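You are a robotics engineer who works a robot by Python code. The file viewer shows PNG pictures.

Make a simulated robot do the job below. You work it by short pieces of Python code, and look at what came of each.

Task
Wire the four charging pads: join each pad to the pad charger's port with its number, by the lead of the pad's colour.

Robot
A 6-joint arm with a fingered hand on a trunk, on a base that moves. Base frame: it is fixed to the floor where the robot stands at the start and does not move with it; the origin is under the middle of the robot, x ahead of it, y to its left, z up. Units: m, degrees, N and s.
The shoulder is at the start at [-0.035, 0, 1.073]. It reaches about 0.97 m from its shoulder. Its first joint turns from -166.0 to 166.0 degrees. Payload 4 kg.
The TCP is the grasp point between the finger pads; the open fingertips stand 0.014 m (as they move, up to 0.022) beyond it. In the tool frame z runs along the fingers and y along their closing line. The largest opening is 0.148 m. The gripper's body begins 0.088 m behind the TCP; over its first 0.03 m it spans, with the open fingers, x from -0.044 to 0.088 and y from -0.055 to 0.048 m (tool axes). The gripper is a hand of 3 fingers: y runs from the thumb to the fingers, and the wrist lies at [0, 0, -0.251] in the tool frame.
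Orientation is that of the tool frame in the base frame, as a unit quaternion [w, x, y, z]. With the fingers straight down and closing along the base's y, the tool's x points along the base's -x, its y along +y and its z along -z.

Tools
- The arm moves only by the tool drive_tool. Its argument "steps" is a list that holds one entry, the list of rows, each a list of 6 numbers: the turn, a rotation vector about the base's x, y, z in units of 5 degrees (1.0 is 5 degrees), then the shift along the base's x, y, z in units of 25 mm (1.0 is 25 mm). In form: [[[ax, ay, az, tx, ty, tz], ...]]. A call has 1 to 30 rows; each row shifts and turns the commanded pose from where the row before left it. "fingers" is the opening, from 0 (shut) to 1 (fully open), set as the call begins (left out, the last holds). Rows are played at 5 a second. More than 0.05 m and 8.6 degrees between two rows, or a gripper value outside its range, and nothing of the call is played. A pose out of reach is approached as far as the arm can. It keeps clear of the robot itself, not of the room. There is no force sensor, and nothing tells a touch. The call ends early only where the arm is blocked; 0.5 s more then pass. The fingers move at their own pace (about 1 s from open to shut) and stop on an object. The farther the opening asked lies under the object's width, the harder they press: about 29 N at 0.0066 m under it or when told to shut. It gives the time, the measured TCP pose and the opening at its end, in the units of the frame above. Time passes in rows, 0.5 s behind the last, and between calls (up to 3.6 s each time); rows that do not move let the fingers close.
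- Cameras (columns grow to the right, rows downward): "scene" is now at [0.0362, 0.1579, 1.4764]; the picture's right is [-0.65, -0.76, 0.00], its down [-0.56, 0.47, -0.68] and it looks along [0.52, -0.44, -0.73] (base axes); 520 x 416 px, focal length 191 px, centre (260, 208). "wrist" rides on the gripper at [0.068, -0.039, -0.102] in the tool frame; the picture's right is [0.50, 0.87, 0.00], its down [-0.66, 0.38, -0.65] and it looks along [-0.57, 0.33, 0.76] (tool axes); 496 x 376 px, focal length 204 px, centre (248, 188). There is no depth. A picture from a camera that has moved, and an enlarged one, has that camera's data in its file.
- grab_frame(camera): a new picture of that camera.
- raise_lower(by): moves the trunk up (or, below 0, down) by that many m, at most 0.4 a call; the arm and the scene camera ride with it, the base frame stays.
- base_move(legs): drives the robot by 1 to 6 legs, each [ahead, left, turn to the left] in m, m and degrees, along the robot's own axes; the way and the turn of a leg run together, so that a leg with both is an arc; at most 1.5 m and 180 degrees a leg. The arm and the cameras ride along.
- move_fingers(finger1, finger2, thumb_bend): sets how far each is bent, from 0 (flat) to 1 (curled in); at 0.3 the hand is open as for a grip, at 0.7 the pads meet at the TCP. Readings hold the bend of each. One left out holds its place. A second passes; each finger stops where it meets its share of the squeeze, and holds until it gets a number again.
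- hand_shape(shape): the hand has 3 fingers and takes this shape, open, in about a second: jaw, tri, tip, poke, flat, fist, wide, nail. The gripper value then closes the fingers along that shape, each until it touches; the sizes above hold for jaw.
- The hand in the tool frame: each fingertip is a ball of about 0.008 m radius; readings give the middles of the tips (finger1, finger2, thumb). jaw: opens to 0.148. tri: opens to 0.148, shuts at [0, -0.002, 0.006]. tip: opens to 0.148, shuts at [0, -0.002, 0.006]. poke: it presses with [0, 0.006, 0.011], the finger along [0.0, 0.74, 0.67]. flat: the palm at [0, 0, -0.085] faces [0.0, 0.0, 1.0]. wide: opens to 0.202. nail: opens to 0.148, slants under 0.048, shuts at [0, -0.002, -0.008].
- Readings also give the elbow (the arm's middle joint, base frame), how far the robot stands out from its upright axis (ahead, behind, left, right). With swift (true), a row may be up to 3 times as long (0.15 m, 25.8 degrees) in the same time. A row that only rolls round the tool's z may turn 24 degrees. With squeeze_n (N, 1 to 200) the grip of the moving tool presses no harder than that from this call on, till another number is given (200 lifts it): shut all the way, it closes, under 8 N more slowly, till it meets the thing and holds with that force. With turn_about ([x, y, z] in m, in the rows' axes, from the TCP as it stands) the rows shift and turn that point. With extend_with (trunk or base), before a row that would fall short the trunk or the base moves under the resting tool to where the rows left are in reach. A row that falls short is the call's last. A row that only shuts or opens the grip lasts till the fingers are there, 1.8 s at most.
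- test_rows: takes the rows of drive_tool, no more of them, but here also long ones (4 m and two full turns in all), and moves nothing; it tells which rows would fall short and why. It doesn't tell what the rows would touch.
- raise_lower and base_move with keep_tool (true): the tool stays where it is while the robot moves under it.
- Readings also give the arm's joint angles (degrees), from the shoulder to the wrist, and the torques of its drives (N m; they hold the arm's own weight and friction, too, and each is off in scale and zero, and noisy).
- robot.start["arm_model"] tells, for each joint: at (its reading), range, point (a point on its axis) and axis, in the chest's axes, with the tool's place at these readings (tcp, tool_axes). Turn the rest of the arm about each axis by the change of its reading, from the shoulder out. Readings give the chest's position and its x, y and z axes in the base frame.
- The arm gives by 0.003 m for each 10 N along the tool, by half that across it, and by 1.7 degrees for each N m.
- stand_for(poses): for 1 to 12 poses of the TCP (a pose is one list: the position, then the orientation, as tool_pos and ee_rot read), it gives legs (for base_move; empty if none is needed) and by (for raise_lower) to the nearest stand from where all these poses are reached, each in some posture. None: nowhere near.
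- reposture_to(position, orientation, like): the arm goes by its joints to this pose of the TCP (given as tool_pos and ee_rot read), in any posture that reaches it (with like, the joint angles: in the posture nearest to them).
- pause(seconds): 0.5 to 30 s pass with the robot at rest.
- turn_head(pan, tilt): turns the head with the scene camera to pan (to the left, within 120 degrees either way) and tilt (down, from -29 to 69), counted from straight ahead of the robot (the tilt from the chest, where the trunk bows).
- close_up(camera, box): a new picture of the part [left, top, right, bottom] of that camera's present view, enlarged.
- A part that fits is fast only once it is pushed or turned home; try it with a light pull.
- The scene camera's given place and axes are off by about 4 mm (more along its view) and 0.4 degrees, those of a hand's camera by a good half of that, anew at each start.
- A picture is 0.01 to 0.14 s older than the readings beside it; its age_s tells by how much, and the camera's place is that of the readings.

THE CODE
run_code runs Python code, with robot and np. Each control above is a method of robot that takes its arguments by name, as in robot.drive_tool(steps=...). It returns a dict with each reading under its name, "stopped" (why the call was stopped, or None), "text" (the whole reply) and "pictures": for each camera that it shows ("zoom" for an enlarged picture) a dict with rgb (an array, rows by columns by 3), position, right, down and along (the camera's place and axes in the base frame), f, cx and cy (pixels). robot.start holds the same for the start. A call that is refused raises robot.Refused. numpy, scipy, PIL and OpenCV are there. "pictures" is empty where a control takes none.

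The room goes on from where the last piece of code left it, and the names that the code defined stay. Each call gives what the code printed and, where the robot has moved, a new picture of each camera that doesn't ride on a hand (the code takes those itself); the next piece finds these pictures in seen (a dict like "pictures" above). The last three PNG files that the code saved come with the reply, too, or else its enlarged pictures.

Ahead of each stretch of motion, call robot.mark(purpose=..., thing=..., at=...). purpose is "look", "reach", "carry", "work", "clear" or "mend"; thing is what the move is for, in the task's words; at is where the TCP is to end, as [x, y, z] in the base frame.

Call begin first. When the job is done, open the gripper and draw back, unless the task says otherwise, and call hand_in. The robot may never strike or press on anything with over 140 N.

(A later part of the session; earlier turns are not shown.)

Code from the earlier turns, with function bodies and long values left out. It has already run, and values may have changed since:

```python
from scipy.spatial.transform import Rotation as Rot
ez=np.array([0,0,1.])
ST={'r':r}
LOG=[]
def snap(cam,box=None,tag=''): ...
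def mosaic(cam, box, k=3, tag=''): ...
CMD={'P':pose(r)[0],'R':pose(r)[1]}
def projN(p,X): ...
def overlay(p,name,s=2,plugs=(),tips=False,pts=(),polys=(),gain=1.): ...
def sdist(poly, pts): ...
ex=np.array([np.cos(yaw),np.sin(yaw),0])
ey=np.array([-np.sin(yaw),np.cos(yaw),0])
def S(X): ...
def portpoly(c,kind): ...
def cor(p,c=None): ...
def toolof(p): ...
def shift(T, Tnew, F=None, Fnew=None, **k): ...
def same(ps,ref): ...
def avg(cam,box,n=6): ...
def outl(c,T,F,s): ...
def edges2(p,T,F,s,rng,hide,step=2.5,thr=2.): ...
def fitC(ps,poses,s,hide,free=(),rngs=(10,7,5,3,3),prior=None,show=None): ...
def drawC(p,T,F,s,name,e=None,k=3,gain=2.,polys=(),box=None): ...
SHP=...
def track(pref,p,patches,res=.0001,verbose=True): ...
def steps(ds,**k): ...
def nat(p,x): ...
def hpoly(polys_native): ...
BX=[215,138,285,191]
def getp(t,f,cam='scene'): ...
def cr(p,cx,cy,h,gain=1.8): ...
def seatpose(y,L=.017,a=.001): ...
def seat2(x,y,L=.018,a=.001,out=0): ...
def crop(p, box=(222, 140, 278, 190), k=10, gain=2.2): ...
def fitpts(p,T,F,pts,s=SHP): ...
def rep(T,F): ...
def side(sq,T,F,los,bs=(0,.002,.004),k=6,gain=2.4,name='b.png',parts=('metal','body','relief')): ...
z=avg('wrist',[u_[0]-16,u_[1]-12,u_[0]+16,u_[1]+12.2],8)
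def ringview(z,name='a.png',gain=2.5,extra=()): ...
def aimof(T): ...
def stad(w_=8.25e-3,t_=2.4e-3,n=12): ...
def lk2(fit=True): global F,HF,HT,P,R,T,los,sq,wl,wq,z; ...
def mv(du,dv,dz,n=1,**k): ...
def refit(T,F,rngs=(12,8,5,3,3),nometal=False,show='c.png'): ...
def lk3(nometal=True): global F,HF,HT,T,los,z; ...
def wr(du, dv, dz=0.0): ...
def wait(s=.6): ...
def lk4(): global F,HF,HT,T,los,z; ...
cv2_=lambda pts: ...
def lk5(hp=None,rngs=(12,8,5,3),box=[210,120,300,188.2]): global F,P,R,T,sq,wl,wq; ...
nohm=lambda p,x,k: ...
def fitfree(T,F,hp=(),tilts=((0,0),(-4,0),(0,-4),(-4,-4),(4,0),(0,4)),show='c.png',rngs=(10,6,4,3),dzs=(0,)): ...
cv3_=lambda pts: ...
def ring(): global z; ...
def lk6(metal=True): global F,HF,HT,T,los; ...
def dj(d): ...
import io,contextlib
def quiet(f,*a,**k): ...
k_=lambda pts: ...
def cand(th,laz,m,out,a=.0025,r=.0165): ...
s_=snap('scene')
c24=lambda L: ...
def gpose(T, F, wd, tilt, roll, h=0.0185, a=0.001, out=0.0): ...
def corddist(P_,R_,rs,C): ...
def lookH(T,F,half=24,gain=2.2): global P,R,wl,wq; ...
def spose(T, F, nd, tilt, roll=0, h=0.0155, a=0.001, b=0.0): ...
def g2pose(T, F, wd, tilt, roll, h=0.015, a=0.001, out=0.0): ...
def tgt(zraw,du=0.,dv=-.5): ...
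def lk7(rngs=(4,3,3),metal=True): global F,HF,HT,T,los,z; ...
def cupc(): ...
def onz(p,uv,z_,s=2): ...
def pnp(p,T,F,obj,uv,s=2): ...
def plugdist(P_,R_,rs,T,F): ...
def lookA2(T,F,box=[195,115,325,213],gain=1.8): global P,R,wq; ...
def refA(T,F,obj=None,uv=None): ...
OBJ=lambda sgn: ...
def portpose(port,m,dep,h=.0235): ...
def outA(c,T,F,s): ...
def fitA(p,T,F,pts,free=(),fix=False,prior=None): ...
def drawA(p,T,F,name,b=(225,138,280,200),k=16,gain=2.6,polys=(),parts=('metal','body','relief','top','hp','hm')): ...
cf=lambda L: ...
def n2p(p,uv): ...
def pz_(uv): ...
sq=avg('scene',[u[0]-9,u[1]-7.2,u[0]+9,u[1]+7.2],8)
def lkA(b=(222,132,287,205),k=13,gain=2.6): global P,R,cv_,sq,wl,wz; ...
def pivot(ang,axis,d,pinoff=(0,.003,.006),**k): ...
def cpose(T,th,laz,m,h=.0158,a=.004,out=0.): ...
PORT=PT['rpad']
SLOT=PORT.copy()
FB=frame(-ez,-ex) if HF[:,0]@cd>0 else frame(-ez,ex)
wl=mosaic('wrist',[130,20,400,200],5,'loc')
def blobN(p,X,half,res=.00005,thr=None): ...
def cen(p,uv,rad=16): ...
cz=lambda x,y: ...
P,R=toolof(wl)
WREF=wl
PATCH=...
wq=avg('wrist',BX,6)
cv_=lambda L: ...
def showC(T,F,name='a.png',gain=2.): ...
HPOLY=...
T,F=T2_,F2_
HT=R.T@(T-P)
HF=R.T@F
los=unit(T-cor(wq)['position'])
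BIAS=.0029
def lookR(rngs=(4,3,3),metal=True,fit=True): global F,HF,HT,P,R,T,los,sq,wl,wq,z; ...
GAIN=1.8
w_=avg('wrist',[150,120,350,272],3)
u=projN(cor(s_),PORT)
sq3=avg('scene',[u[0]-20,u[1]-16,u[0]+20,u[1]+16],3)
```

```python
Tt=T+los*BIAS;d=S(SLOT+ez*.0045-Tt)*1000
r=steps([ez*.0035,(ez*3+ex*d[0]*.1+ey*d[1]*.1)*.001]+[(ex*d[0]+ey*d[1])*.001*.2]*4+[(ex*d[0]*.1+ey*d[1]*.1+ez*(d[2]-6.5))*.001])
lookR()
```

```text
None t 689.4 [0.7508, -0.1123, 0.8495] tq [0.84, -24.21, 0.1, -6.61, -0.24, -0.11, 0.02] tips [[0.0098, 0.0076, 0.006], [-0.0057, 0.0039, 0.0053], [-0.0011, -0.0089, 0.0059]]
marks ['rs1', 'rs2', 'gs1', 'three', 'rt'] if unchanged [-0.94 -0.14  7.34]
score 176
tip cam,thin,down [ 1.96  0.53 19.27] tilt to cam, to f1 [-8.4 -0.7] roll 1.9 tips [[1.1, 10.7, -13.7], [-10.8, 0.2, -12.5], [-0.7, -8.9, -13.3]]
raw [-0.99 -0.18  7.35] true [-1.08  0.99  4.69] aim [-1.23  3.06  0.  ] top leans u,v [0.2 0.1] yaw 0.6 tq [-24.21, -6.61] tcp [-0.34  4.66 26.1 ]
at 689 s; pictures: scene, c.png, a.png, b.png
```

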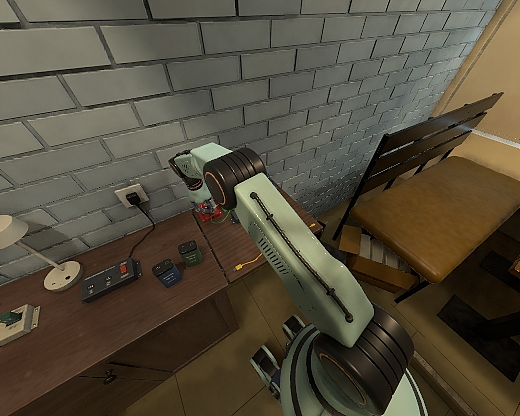

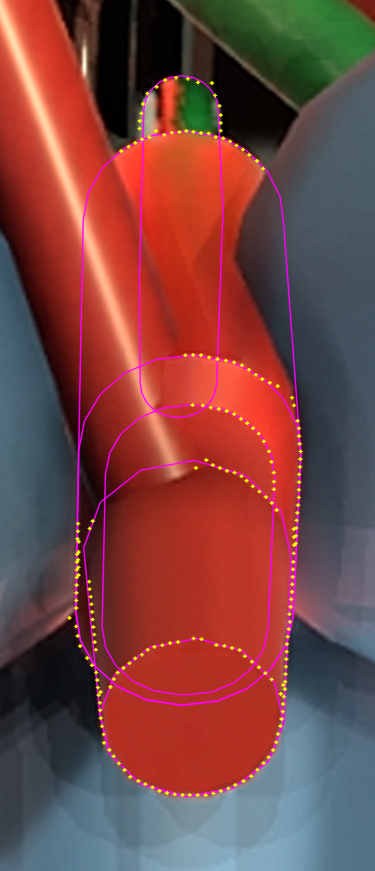

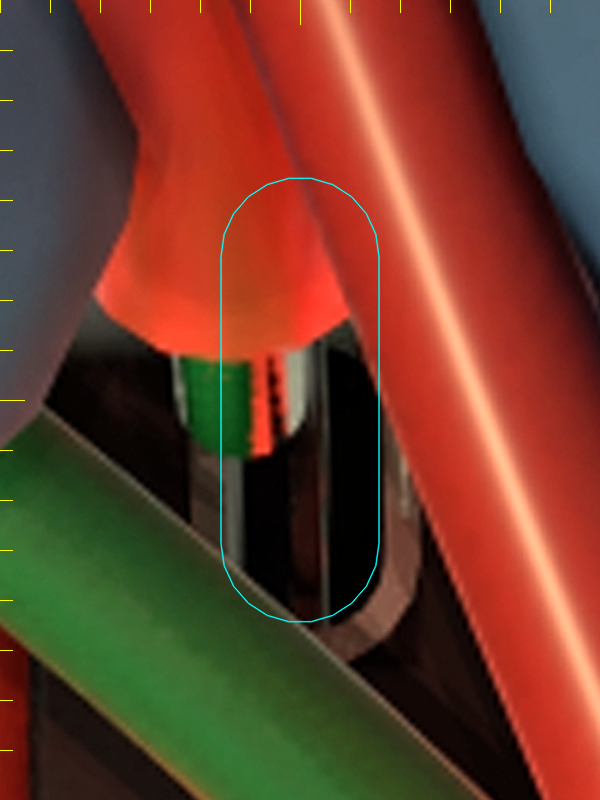

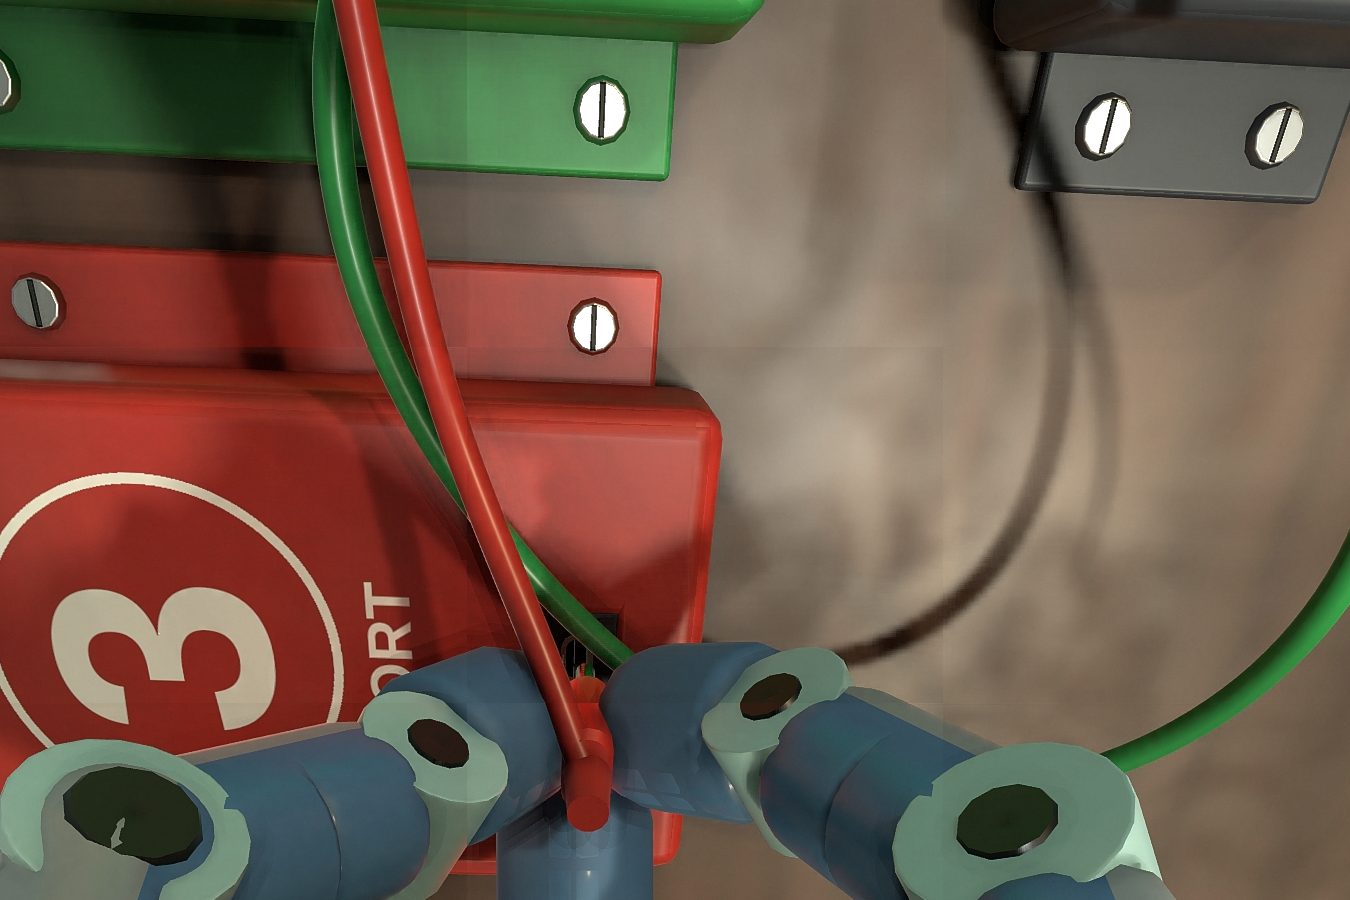

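```python
lookR(metal=True)
```

```text
marks ['rs1', 'rs2', 'gs1', 'three', 'rt'] if unchanged [-0.99 -0.18  7.35]
score 177
tip cam,thin,down [ 1.93  0.52 19.35] tilt to cam, to f1 [-8.3 -0.8] roll 1.9 tips [[1.2, 10.7, -13.7], [-10.8, 0.2, -12.6], [-0.7, -8.9, -13.4]]
raw [-0.98 -0.16  7.27] true [-1.07  1.01  4.62] aim [-1.22  3.04  0.  ] top leans u,v [0.2 0.2] yaw 0.6 tq [-24.21, -6.61] tcp [-0.34  4.66 26.1 ]
at 689 s; pictures: c.png, a.png, b.png
```

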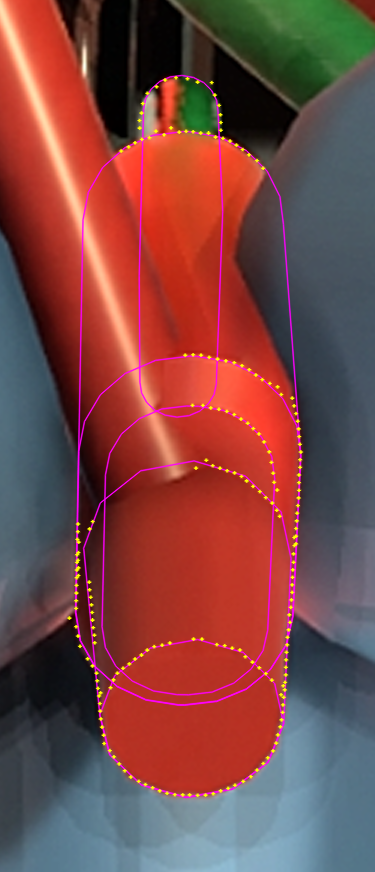

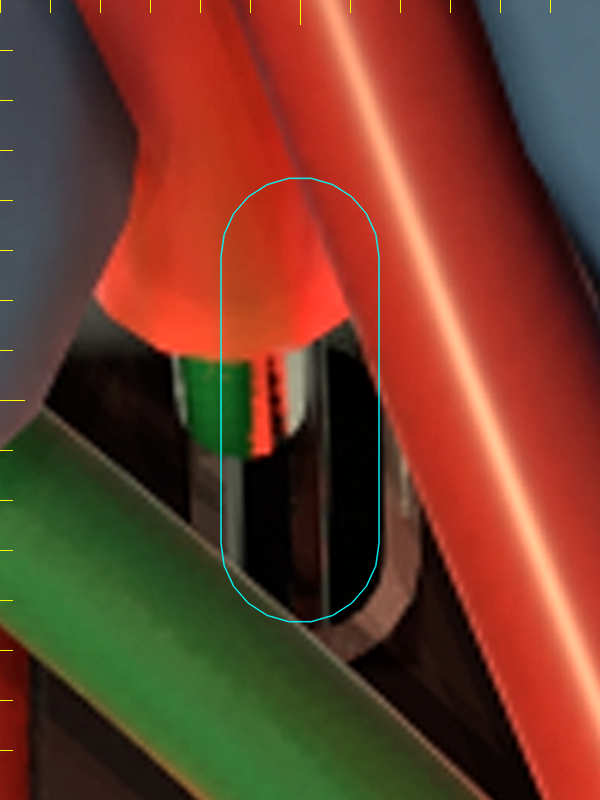

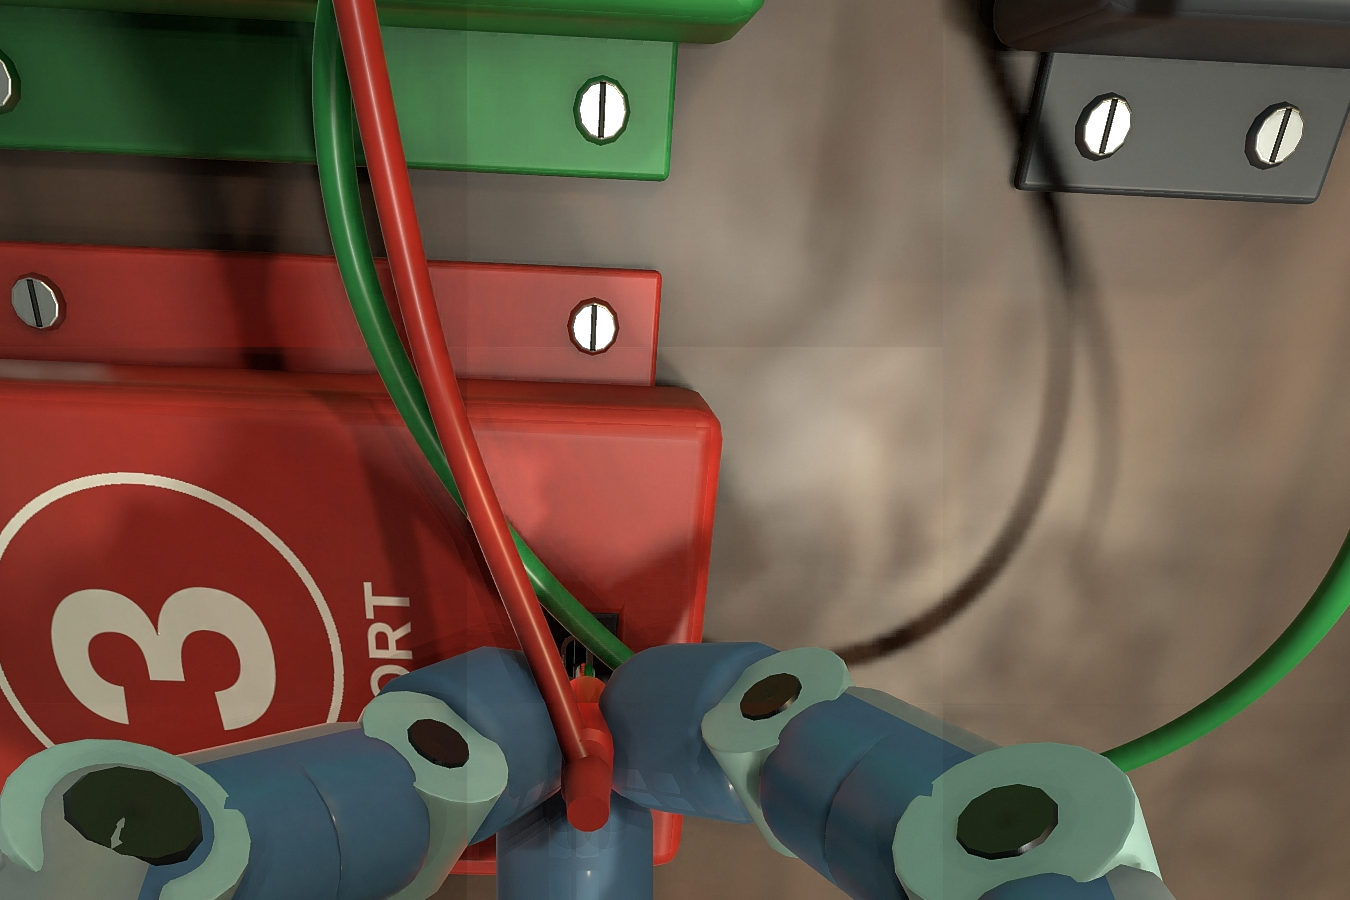

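```python
robot.mark(purpose="work",thing="green cord lying by the red pad's port",at=[float(x) for x in (CMD['P']+(-ex*4-ey*6.5-ez*3.8)*.001)])
mv(1.2,-0.6,-3.7,2)
lookR(metal=True)
```

```text
None t 690.2 [0.7509, -0.1146, 0.8458] tq [0.94, -23.57, 0.2, -7.19, -0.13, -0.11, -0.07] tips [[0.0098, 0.0076, 0.006], [-0.0057, 0.0039, 0.0053], [-0.0011, -0.0089, 0.0059]]
marks ['rs1', 'rs2', 'gs1', 'three', 'rt'] if unchanged [ 0.89 -1.61  2.92]
score 178
tip cam,thin,down [ 1.97  0.55 19.25] tilt to cam, to f1 [-8.4 -0.7] roll 2.1 tips [[1.1, 10.7, -13.6], [-10.8, 0.2, -12.5], [-0.8, -9.0, -13.3]]
raw [ 0.86 -1.62  3.01] true [ 0.78 -0.45  0.36] aim [ 0.76 -0.29  0.  ] top leans u,v [0.3 0.1] yaw 0.5 tq [-23.57, -7.19] tcp [ 1.54  3.19 21.75]
at 690 s; pictures: scene, c.png, a.png, b.png
```

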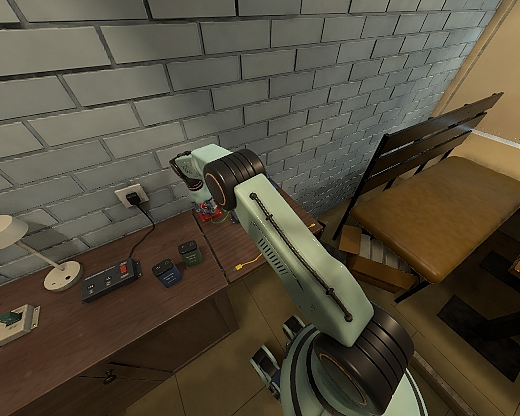

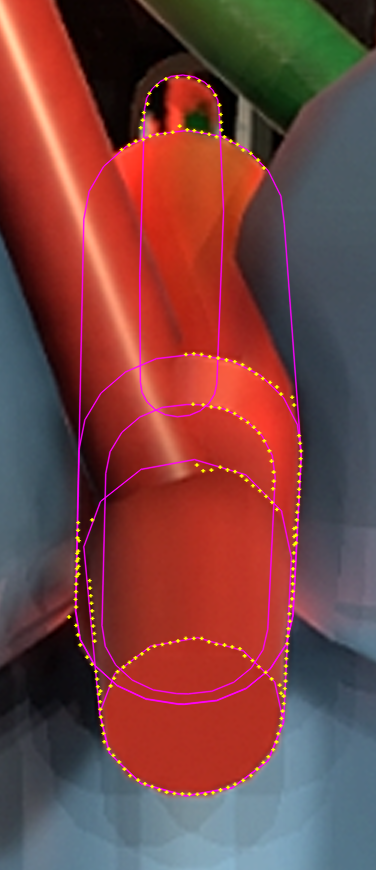

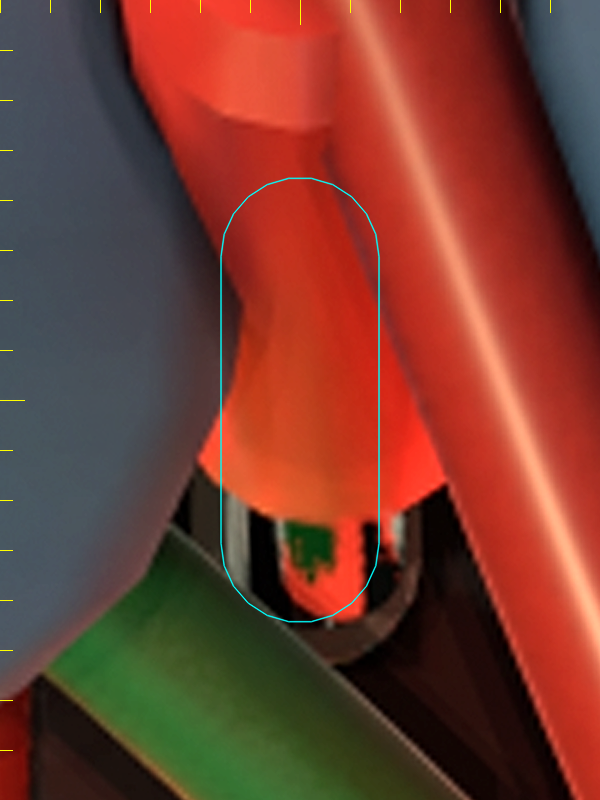

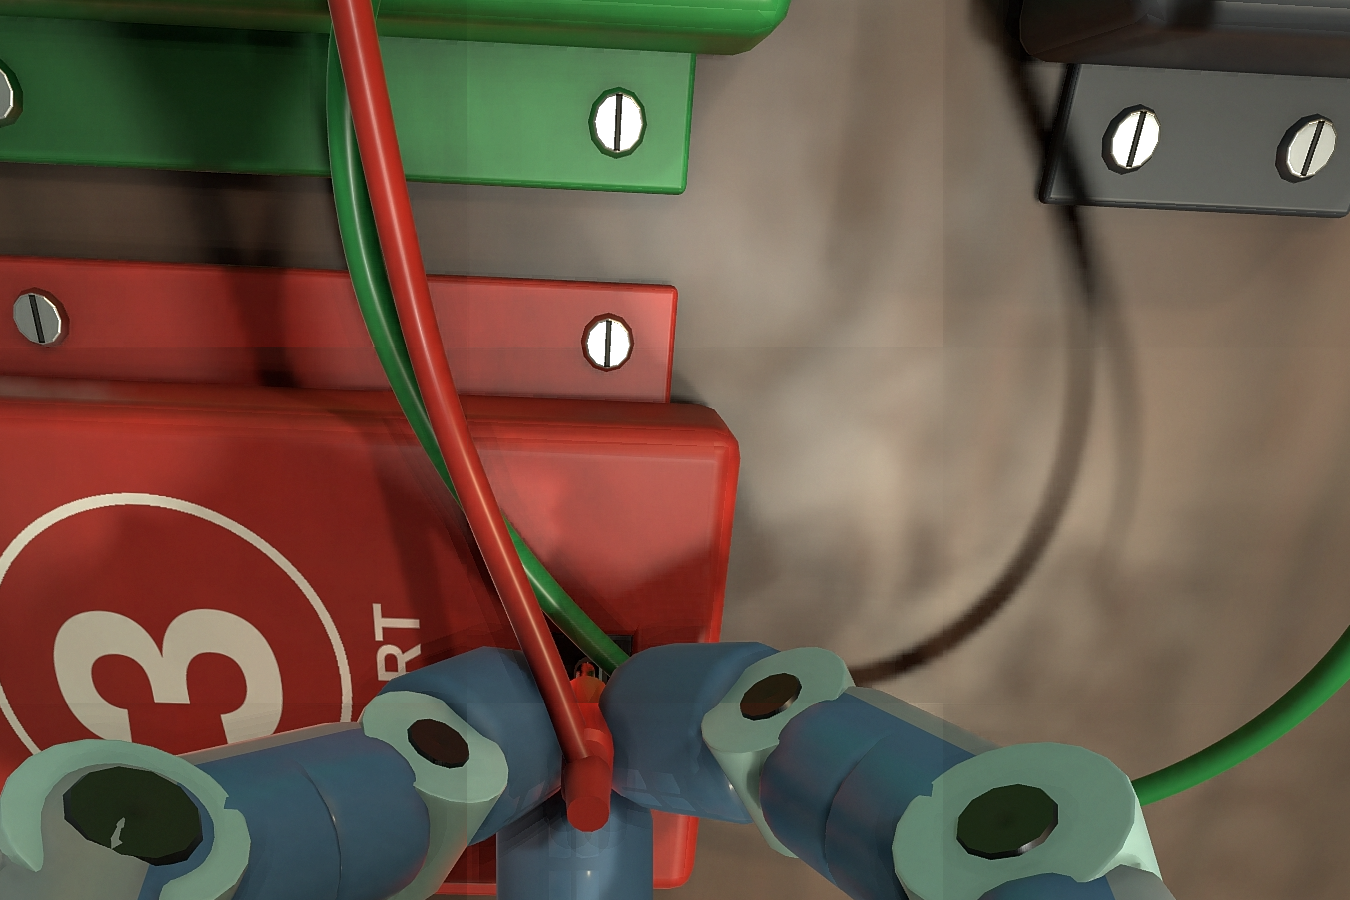

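```python
mv(-4.0,-4.6,0.2,3)
lookR(metal=True)
```

```text
None t 691.2 [0.747, -0.1186, 0.8457] tq [0.37, -23.61, 0.29, -6.76, -0.18, 0.02, 0.06] tips [[0.0098, 0.0076, 0.006], [-0.0057, 0.0039, 0.0053], [-0.0011, -0.0089, 0.0059]]
marks ['rs1', 'gs1', 'three', 'rt'] if unchanged [-2.94 -6.48  3.64]
score 178
tip cam,thin,down [ 1.87  0.51 19.31] tilt to cam, to f1 [-8.5 -0.8] roll 2.1 tips [[1.2, 10.7, -13.7], [-10.7, 0.2, -12.5], [-0.7, -8.9, -13.4]]
raw [-2.91 -6.4   3.56] true [-2.99 -5.23  0.91] aim [-3.02 -4.82  0.  ] top leans u,v [ 0.1 -0.1] yaw 0.5 tq [-23.61, -6.76] tcp [-2.3  -1.67 22.38]
at 691 s; pictures: scene, c.png, a.png, b.png
```

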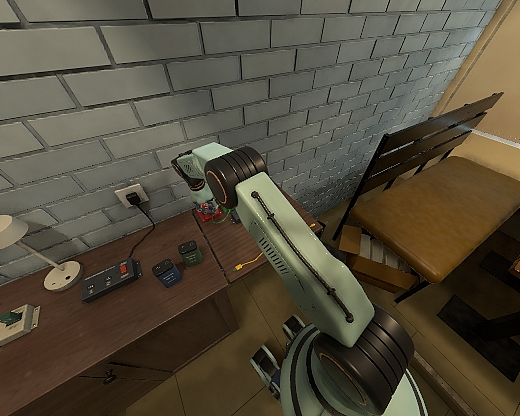

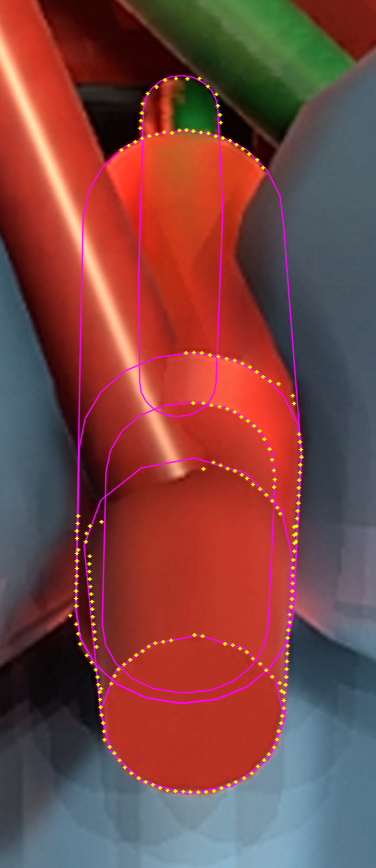

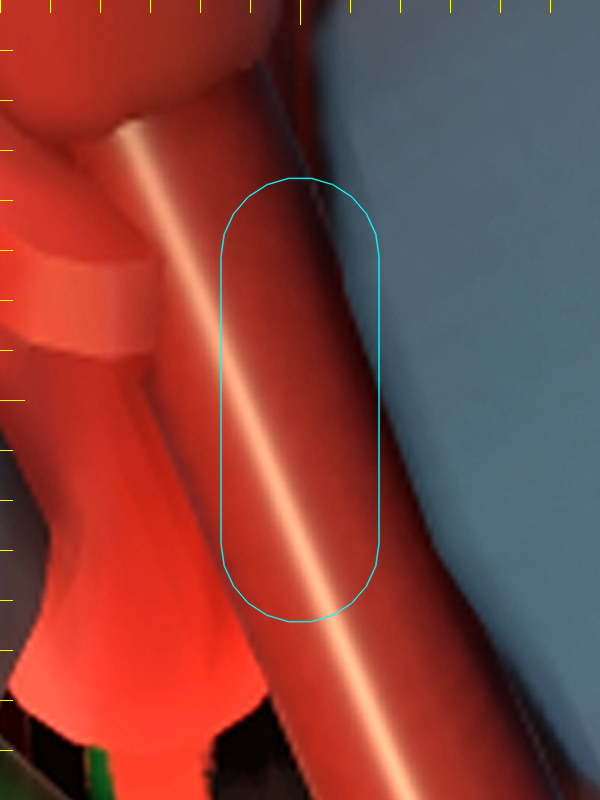

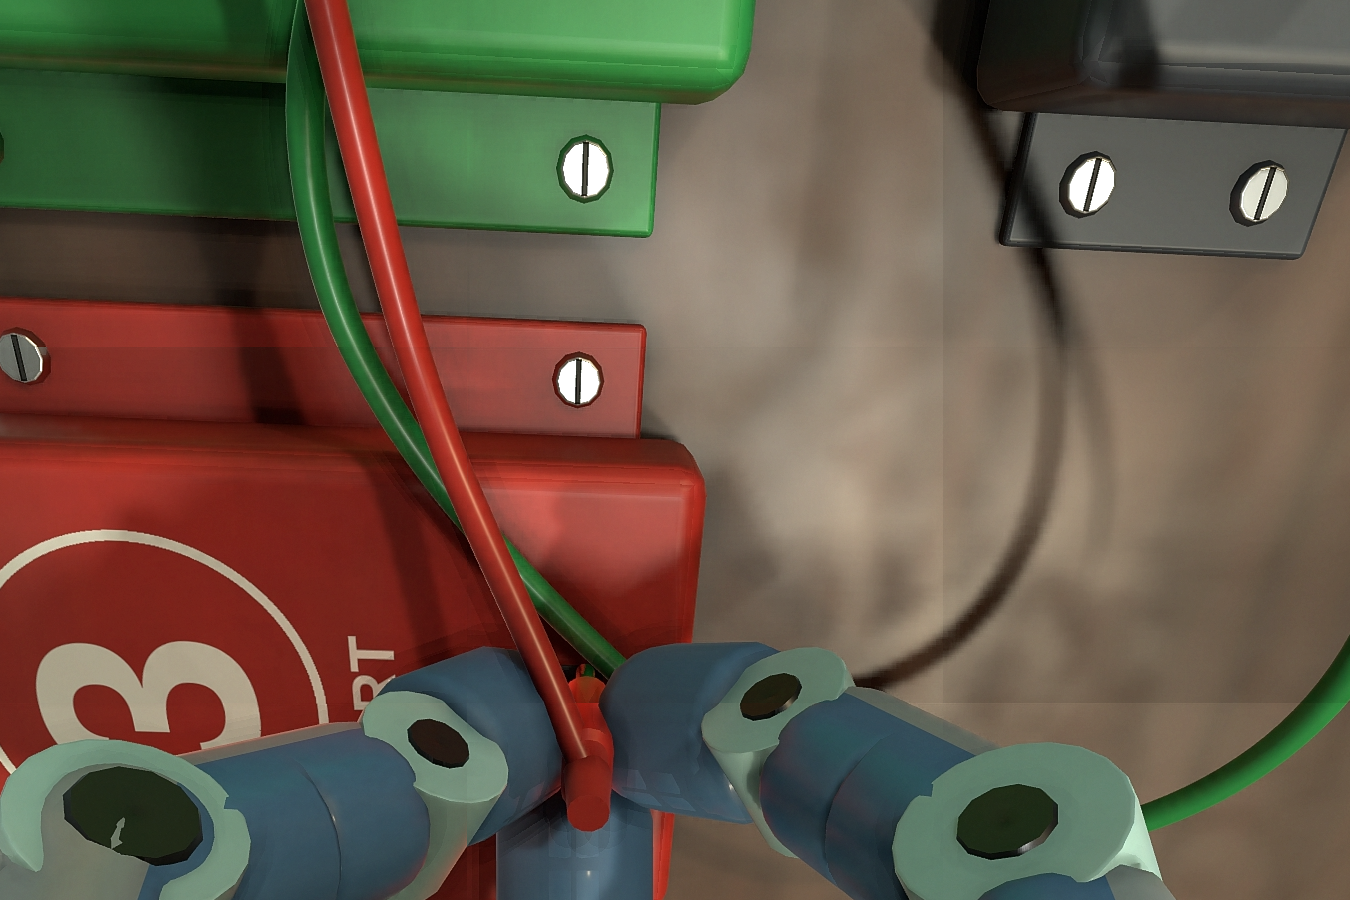

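```python
mv(-4.2,-4.8,-0.3,3)
lookR(metal=True)
```

```text
None t 692.1 [0.7417, -0.1235, 0.8466] tq [0.98, -23.51, 0.31, -6.7, -0.11, -0.07, -0.01] tips [[0.0098, 0.0076, 0.006], [-0.0057, 0.0039, 0.0053], [-0.0011, -0.0089, 0.0059]]
marks ['rs1', 'gs1', 'three', 'rt'] if unchanged [ -7.52 -10.87   3.79]
score 172
tip cam,thin,down [ 1.89  0.53 19.16] tilt to cam, to f1 [-8.8 -0.8] roll 2.0 tips [[1.1, 10.7, -13.6], [-10.8, 0.2, -12.3], [-0.8, -9.0, -13.2]]
raw [ -7.54 -10.87   3.94] true [-7.62 -9.69  1.29] aim [-7.66 -9.13  0.  ] top leans u,v [ 0.1 -0.3] yaw 0.5 tq [-23.51, -6.7] tcp [-6.92 -6.13 22.6 ]
at 692 s; pictures: scene, c.png, a.png, b.png
```

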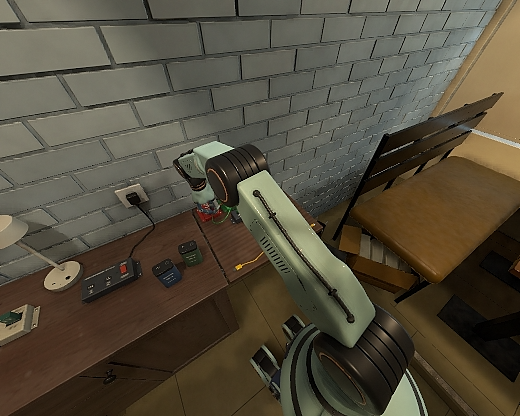

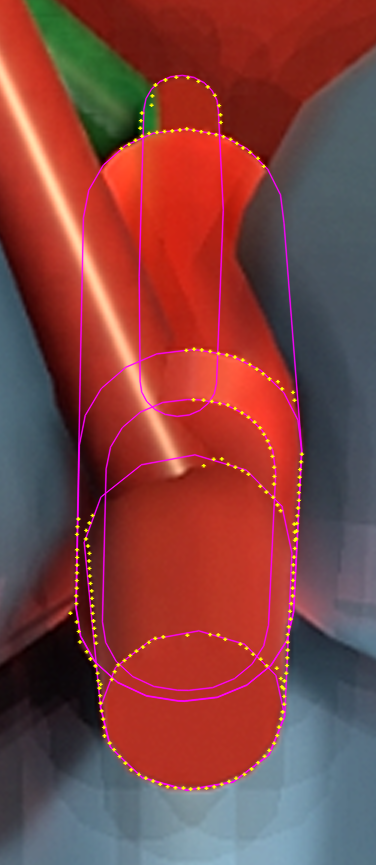

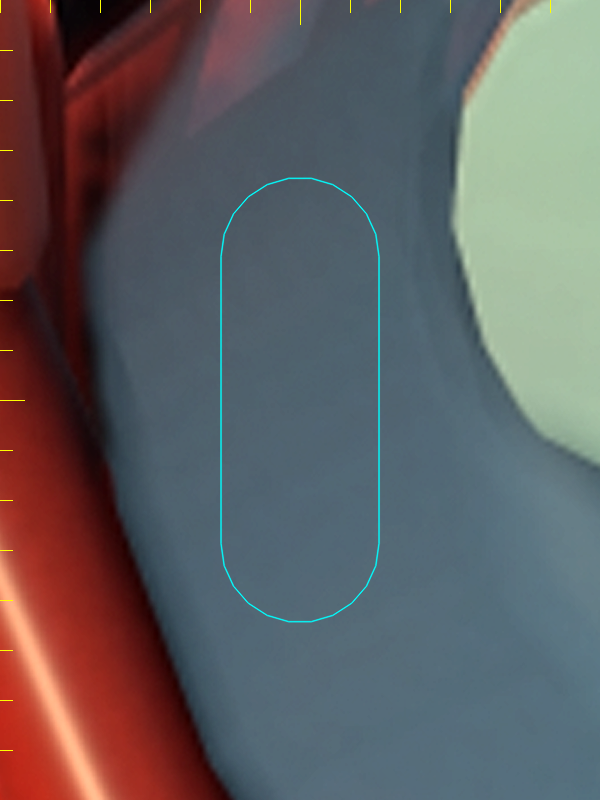

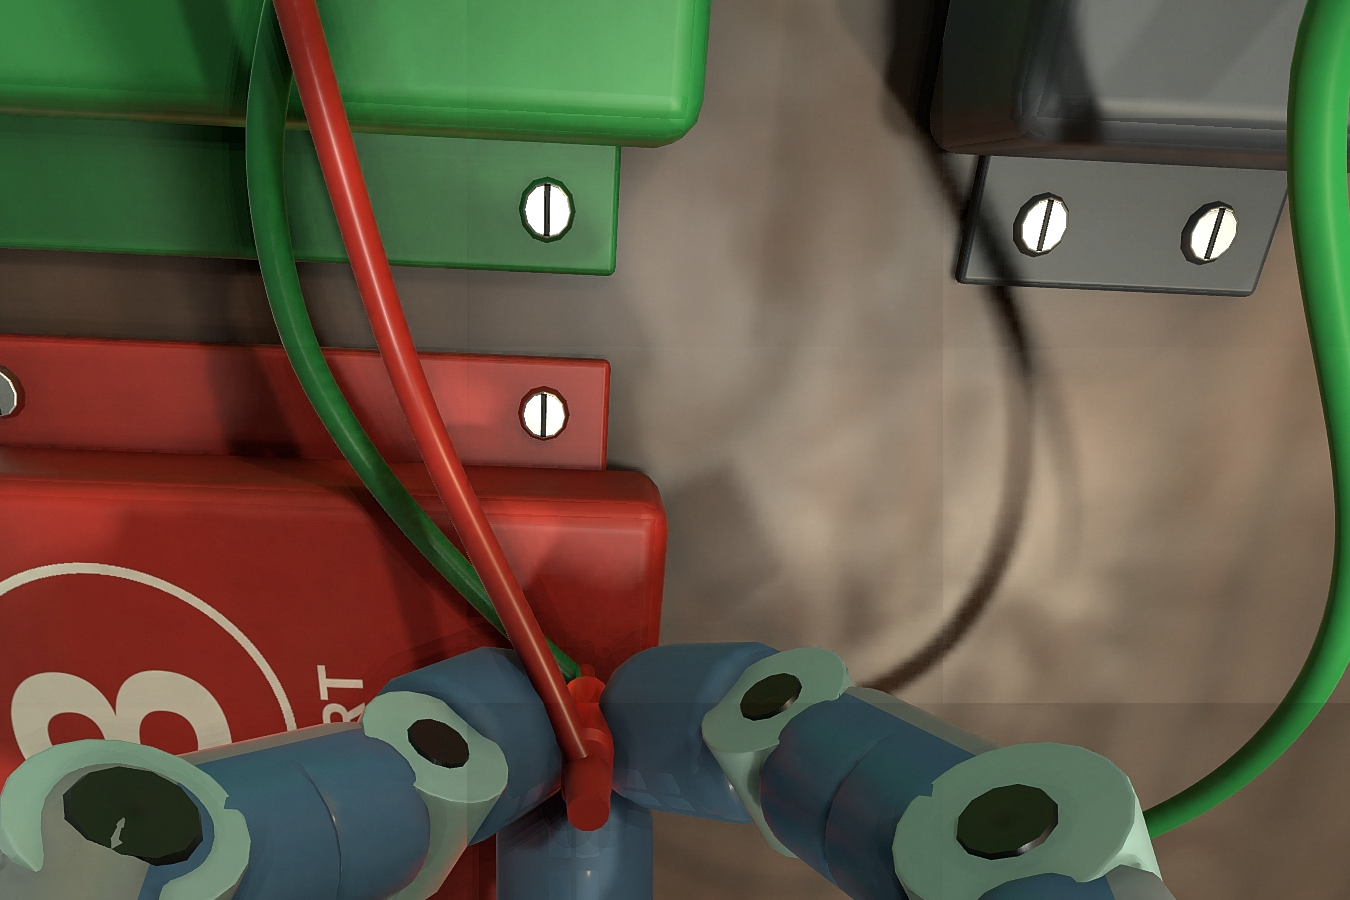

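```python
robot.mark(purpose="carry",thing="red lead's small plug to the red pad's port",at=[float(x) for x in (CMD['P']+(ex*7.6+ey*9+ez*1)*.001)])
steps([(ez*3.0)*.001,(ez*1.0+ex*1.5+ey*1.7)*.001,(ex*3.0+ey*3.5)*.001,(ex*2.4+ey*2.7-ez*1.0)*.001,(ex*.7+ey*0.8-ez*1.3)*.001])
lookR(metal=True)
```

```text
None t 693.3 [0.7489, -0.1143, 0.8478] tq [1.0, -24.11, 0.19, -6.66, -0.13, -0.13, 0.0] tips [[0.0098, 0.0076, 0.006], [-0.0057, 0.0039, 0.0053], [-0.0011, -0.0089, 0.0059]]
marks ['rs1', 'rs2', 'gs1', 'three', 'rt'] if unchanged [-0.53 -2.04  5.25]
score 171
tip cam,thin,down [ 2.    0.51 19.32] tilt to cam, to f1 [-8.3 -0.8] roll 2.0 tips [[1.1, 10.7, -13.7], [-10.8, 0.2, -12.6], [-0.8, -8.9, -13.4]]
raw [-0.51 -2.18  5.12] true [-0.6  -1.01  2.46] aim [-0.68  0.07  0.  ] top leans u,v [0.3 0.2] yaw 0.6 tq [-24.11, -6.66] tcp [ 0.15  2.7  23.91]
at 693 s; pictures: scene, c.png, a.png, b.png
```

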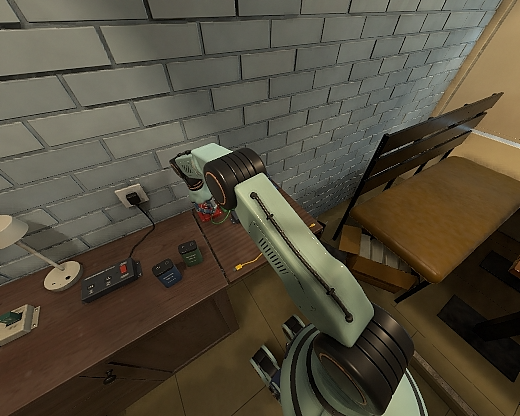

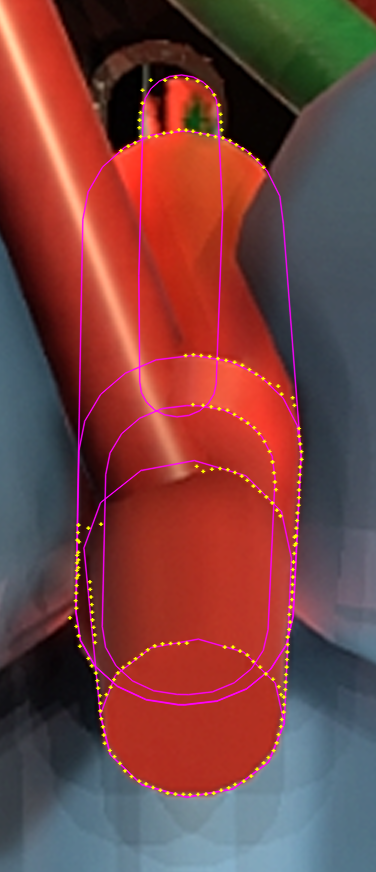

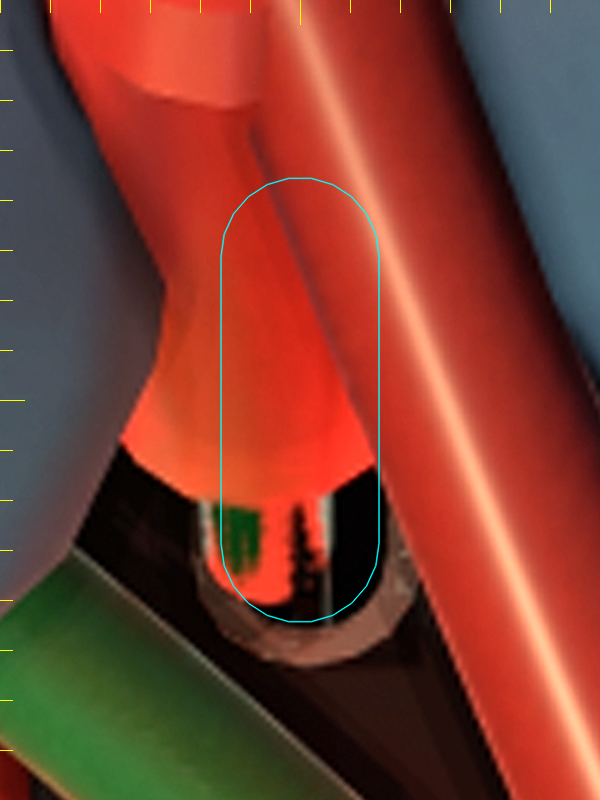

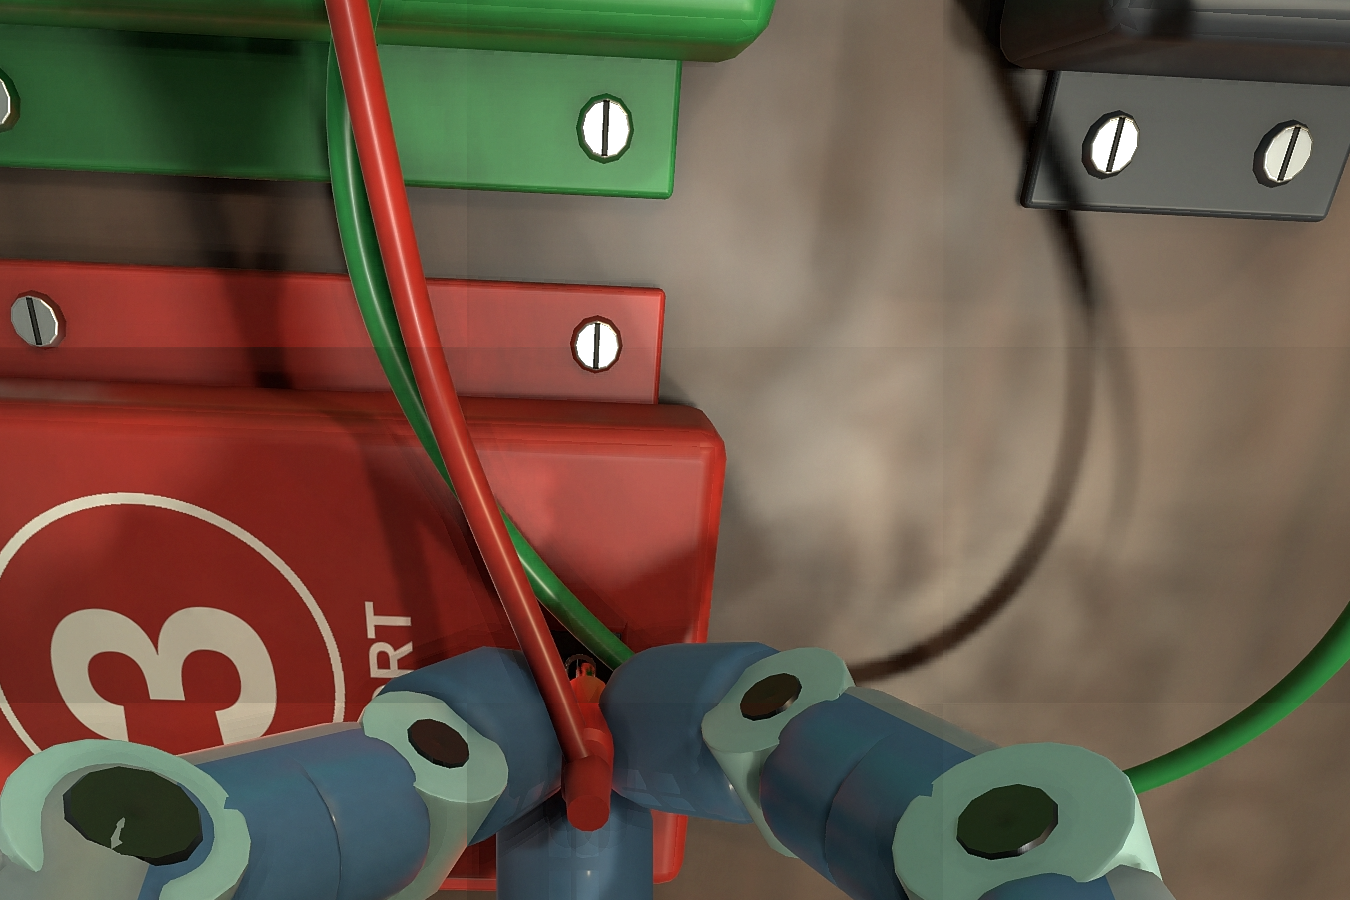

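```python
mv(0.6,0.9,-1.8,2)
lookR(metal=True)
```

```text
None t 694.0 [0.7517, -0.1138, 0.8454] tq [0.52, -24.28, 0.09, -7.2, -0.15, -0.05, -0.04] tips [[0.0098, 0.0076, 0.006], [-0.0057, 0.0039, 0.0053], [-0.0011, -0.0089, 0.0059]]
marks ['rs1', 'rs2', 'gs1', 'three', 'rt'] if unchanged [ 1.03 -1.19  2.99]
score 173
tip cam,thin,down [ 1.95  0.56 19.41] tilt to cam, to f1 [-8.3 -0.7] roll 2.2 tips [[1.2, 10.7, -13.8], [-10.8, 0.2, -12.7], [-0.8, -9.0, -13.5]]
raw [ 0.98 -1.15  2.89] true [0.89 0.02 0.24] aim [0.88 0.13 0.  ] top leans u,v [0.3 0.2] yaw 0.3 tq [-24.28, -7.2] tcp [ 1.67  3.68 21.79]
at 694 s; pictures: scene, c.png, a.png, b.png
```

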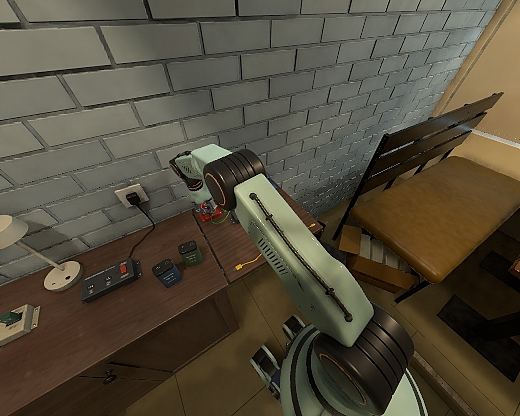

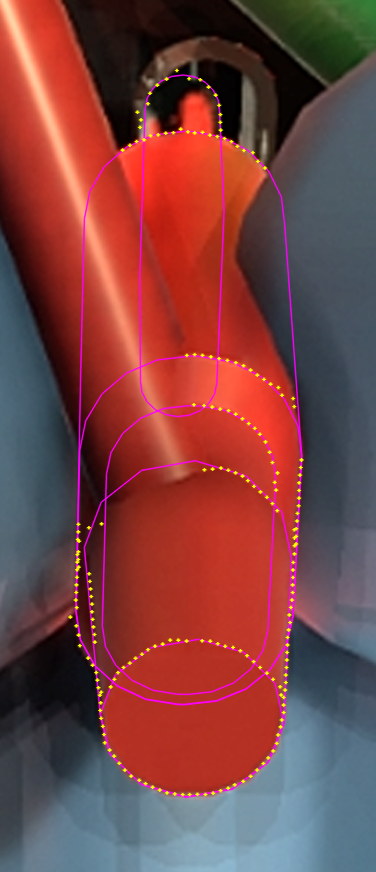

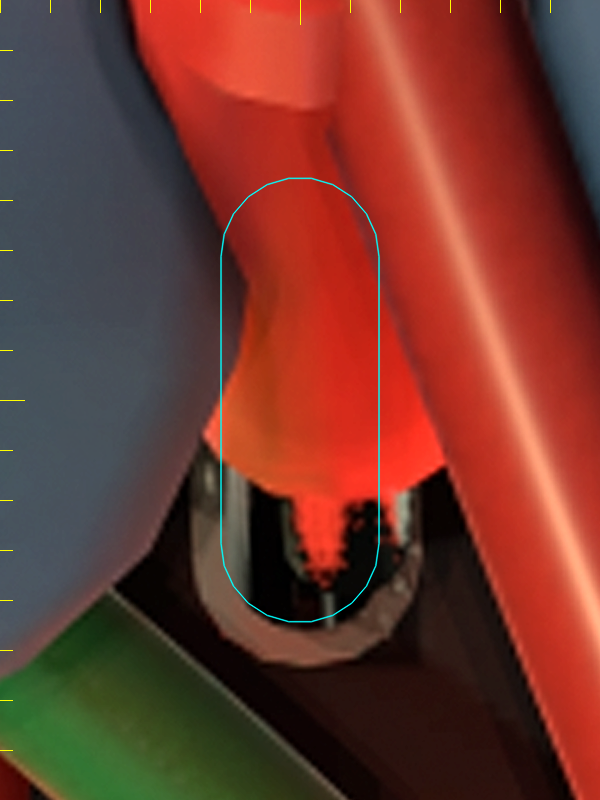

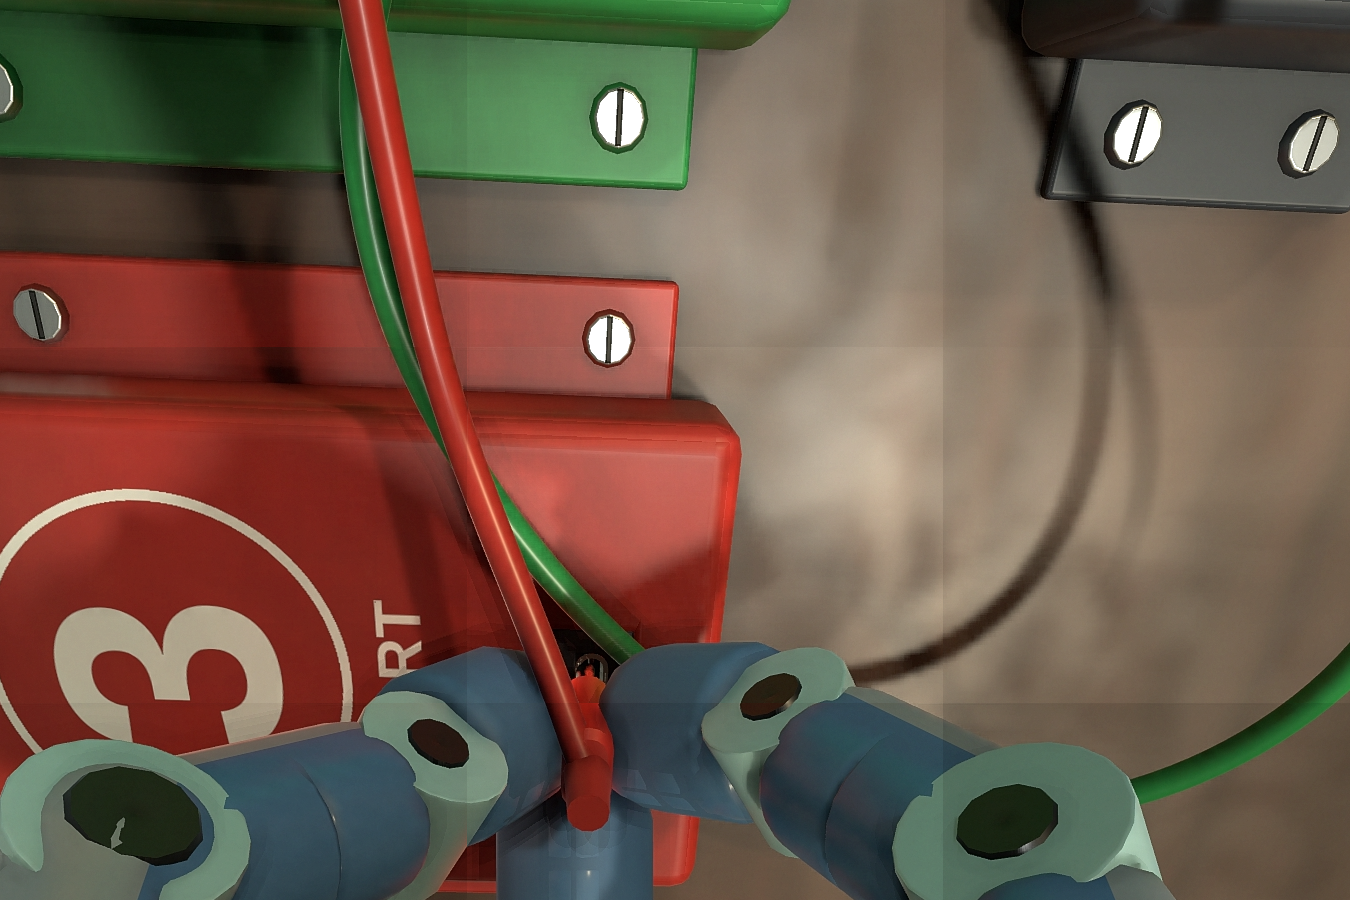

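```python
mv(-0.8,0.0,-0.4,1)
lookR(metal=True)
```

```text
None t 694.4 [0.7499, -0.1135, 0.8464] tq [0.63, -24.37, 0.15, -6.8, -0.19, -0.07, -0.01] tips [[0.0098, 0.0076, 0.006], [-0.0057, 0.0039, 0.0053], [-0.0011, -0.0089, 0.0059]]
marks ['rs1', 'rs2', 'gs1', 'three', 'rt'] if unchanged [-0.09 -1.26  2.99]
score 176
tip cam,thin,down [ 2.03  0.49 19.22] tilt to cam, to f1 [-8.4 -0.9] roll 2.0 tips [[1.1, 10.8, -13.6], [-10.9, 0.2, -12.5], [-0.8, -8.9, -13.3]]
raw [-0.01 -1.32  3.19] true [-0.1  -0.15  0.54] aim [-0.11  0.09  0.  ] top leans u,v [0.1 0.1] yaw 0.6 tq [-24.37, -6.8] tcp [ 0.58  3.58 21.89]
at 694 s; pictures: scene, c.png, a.png, b.png
```

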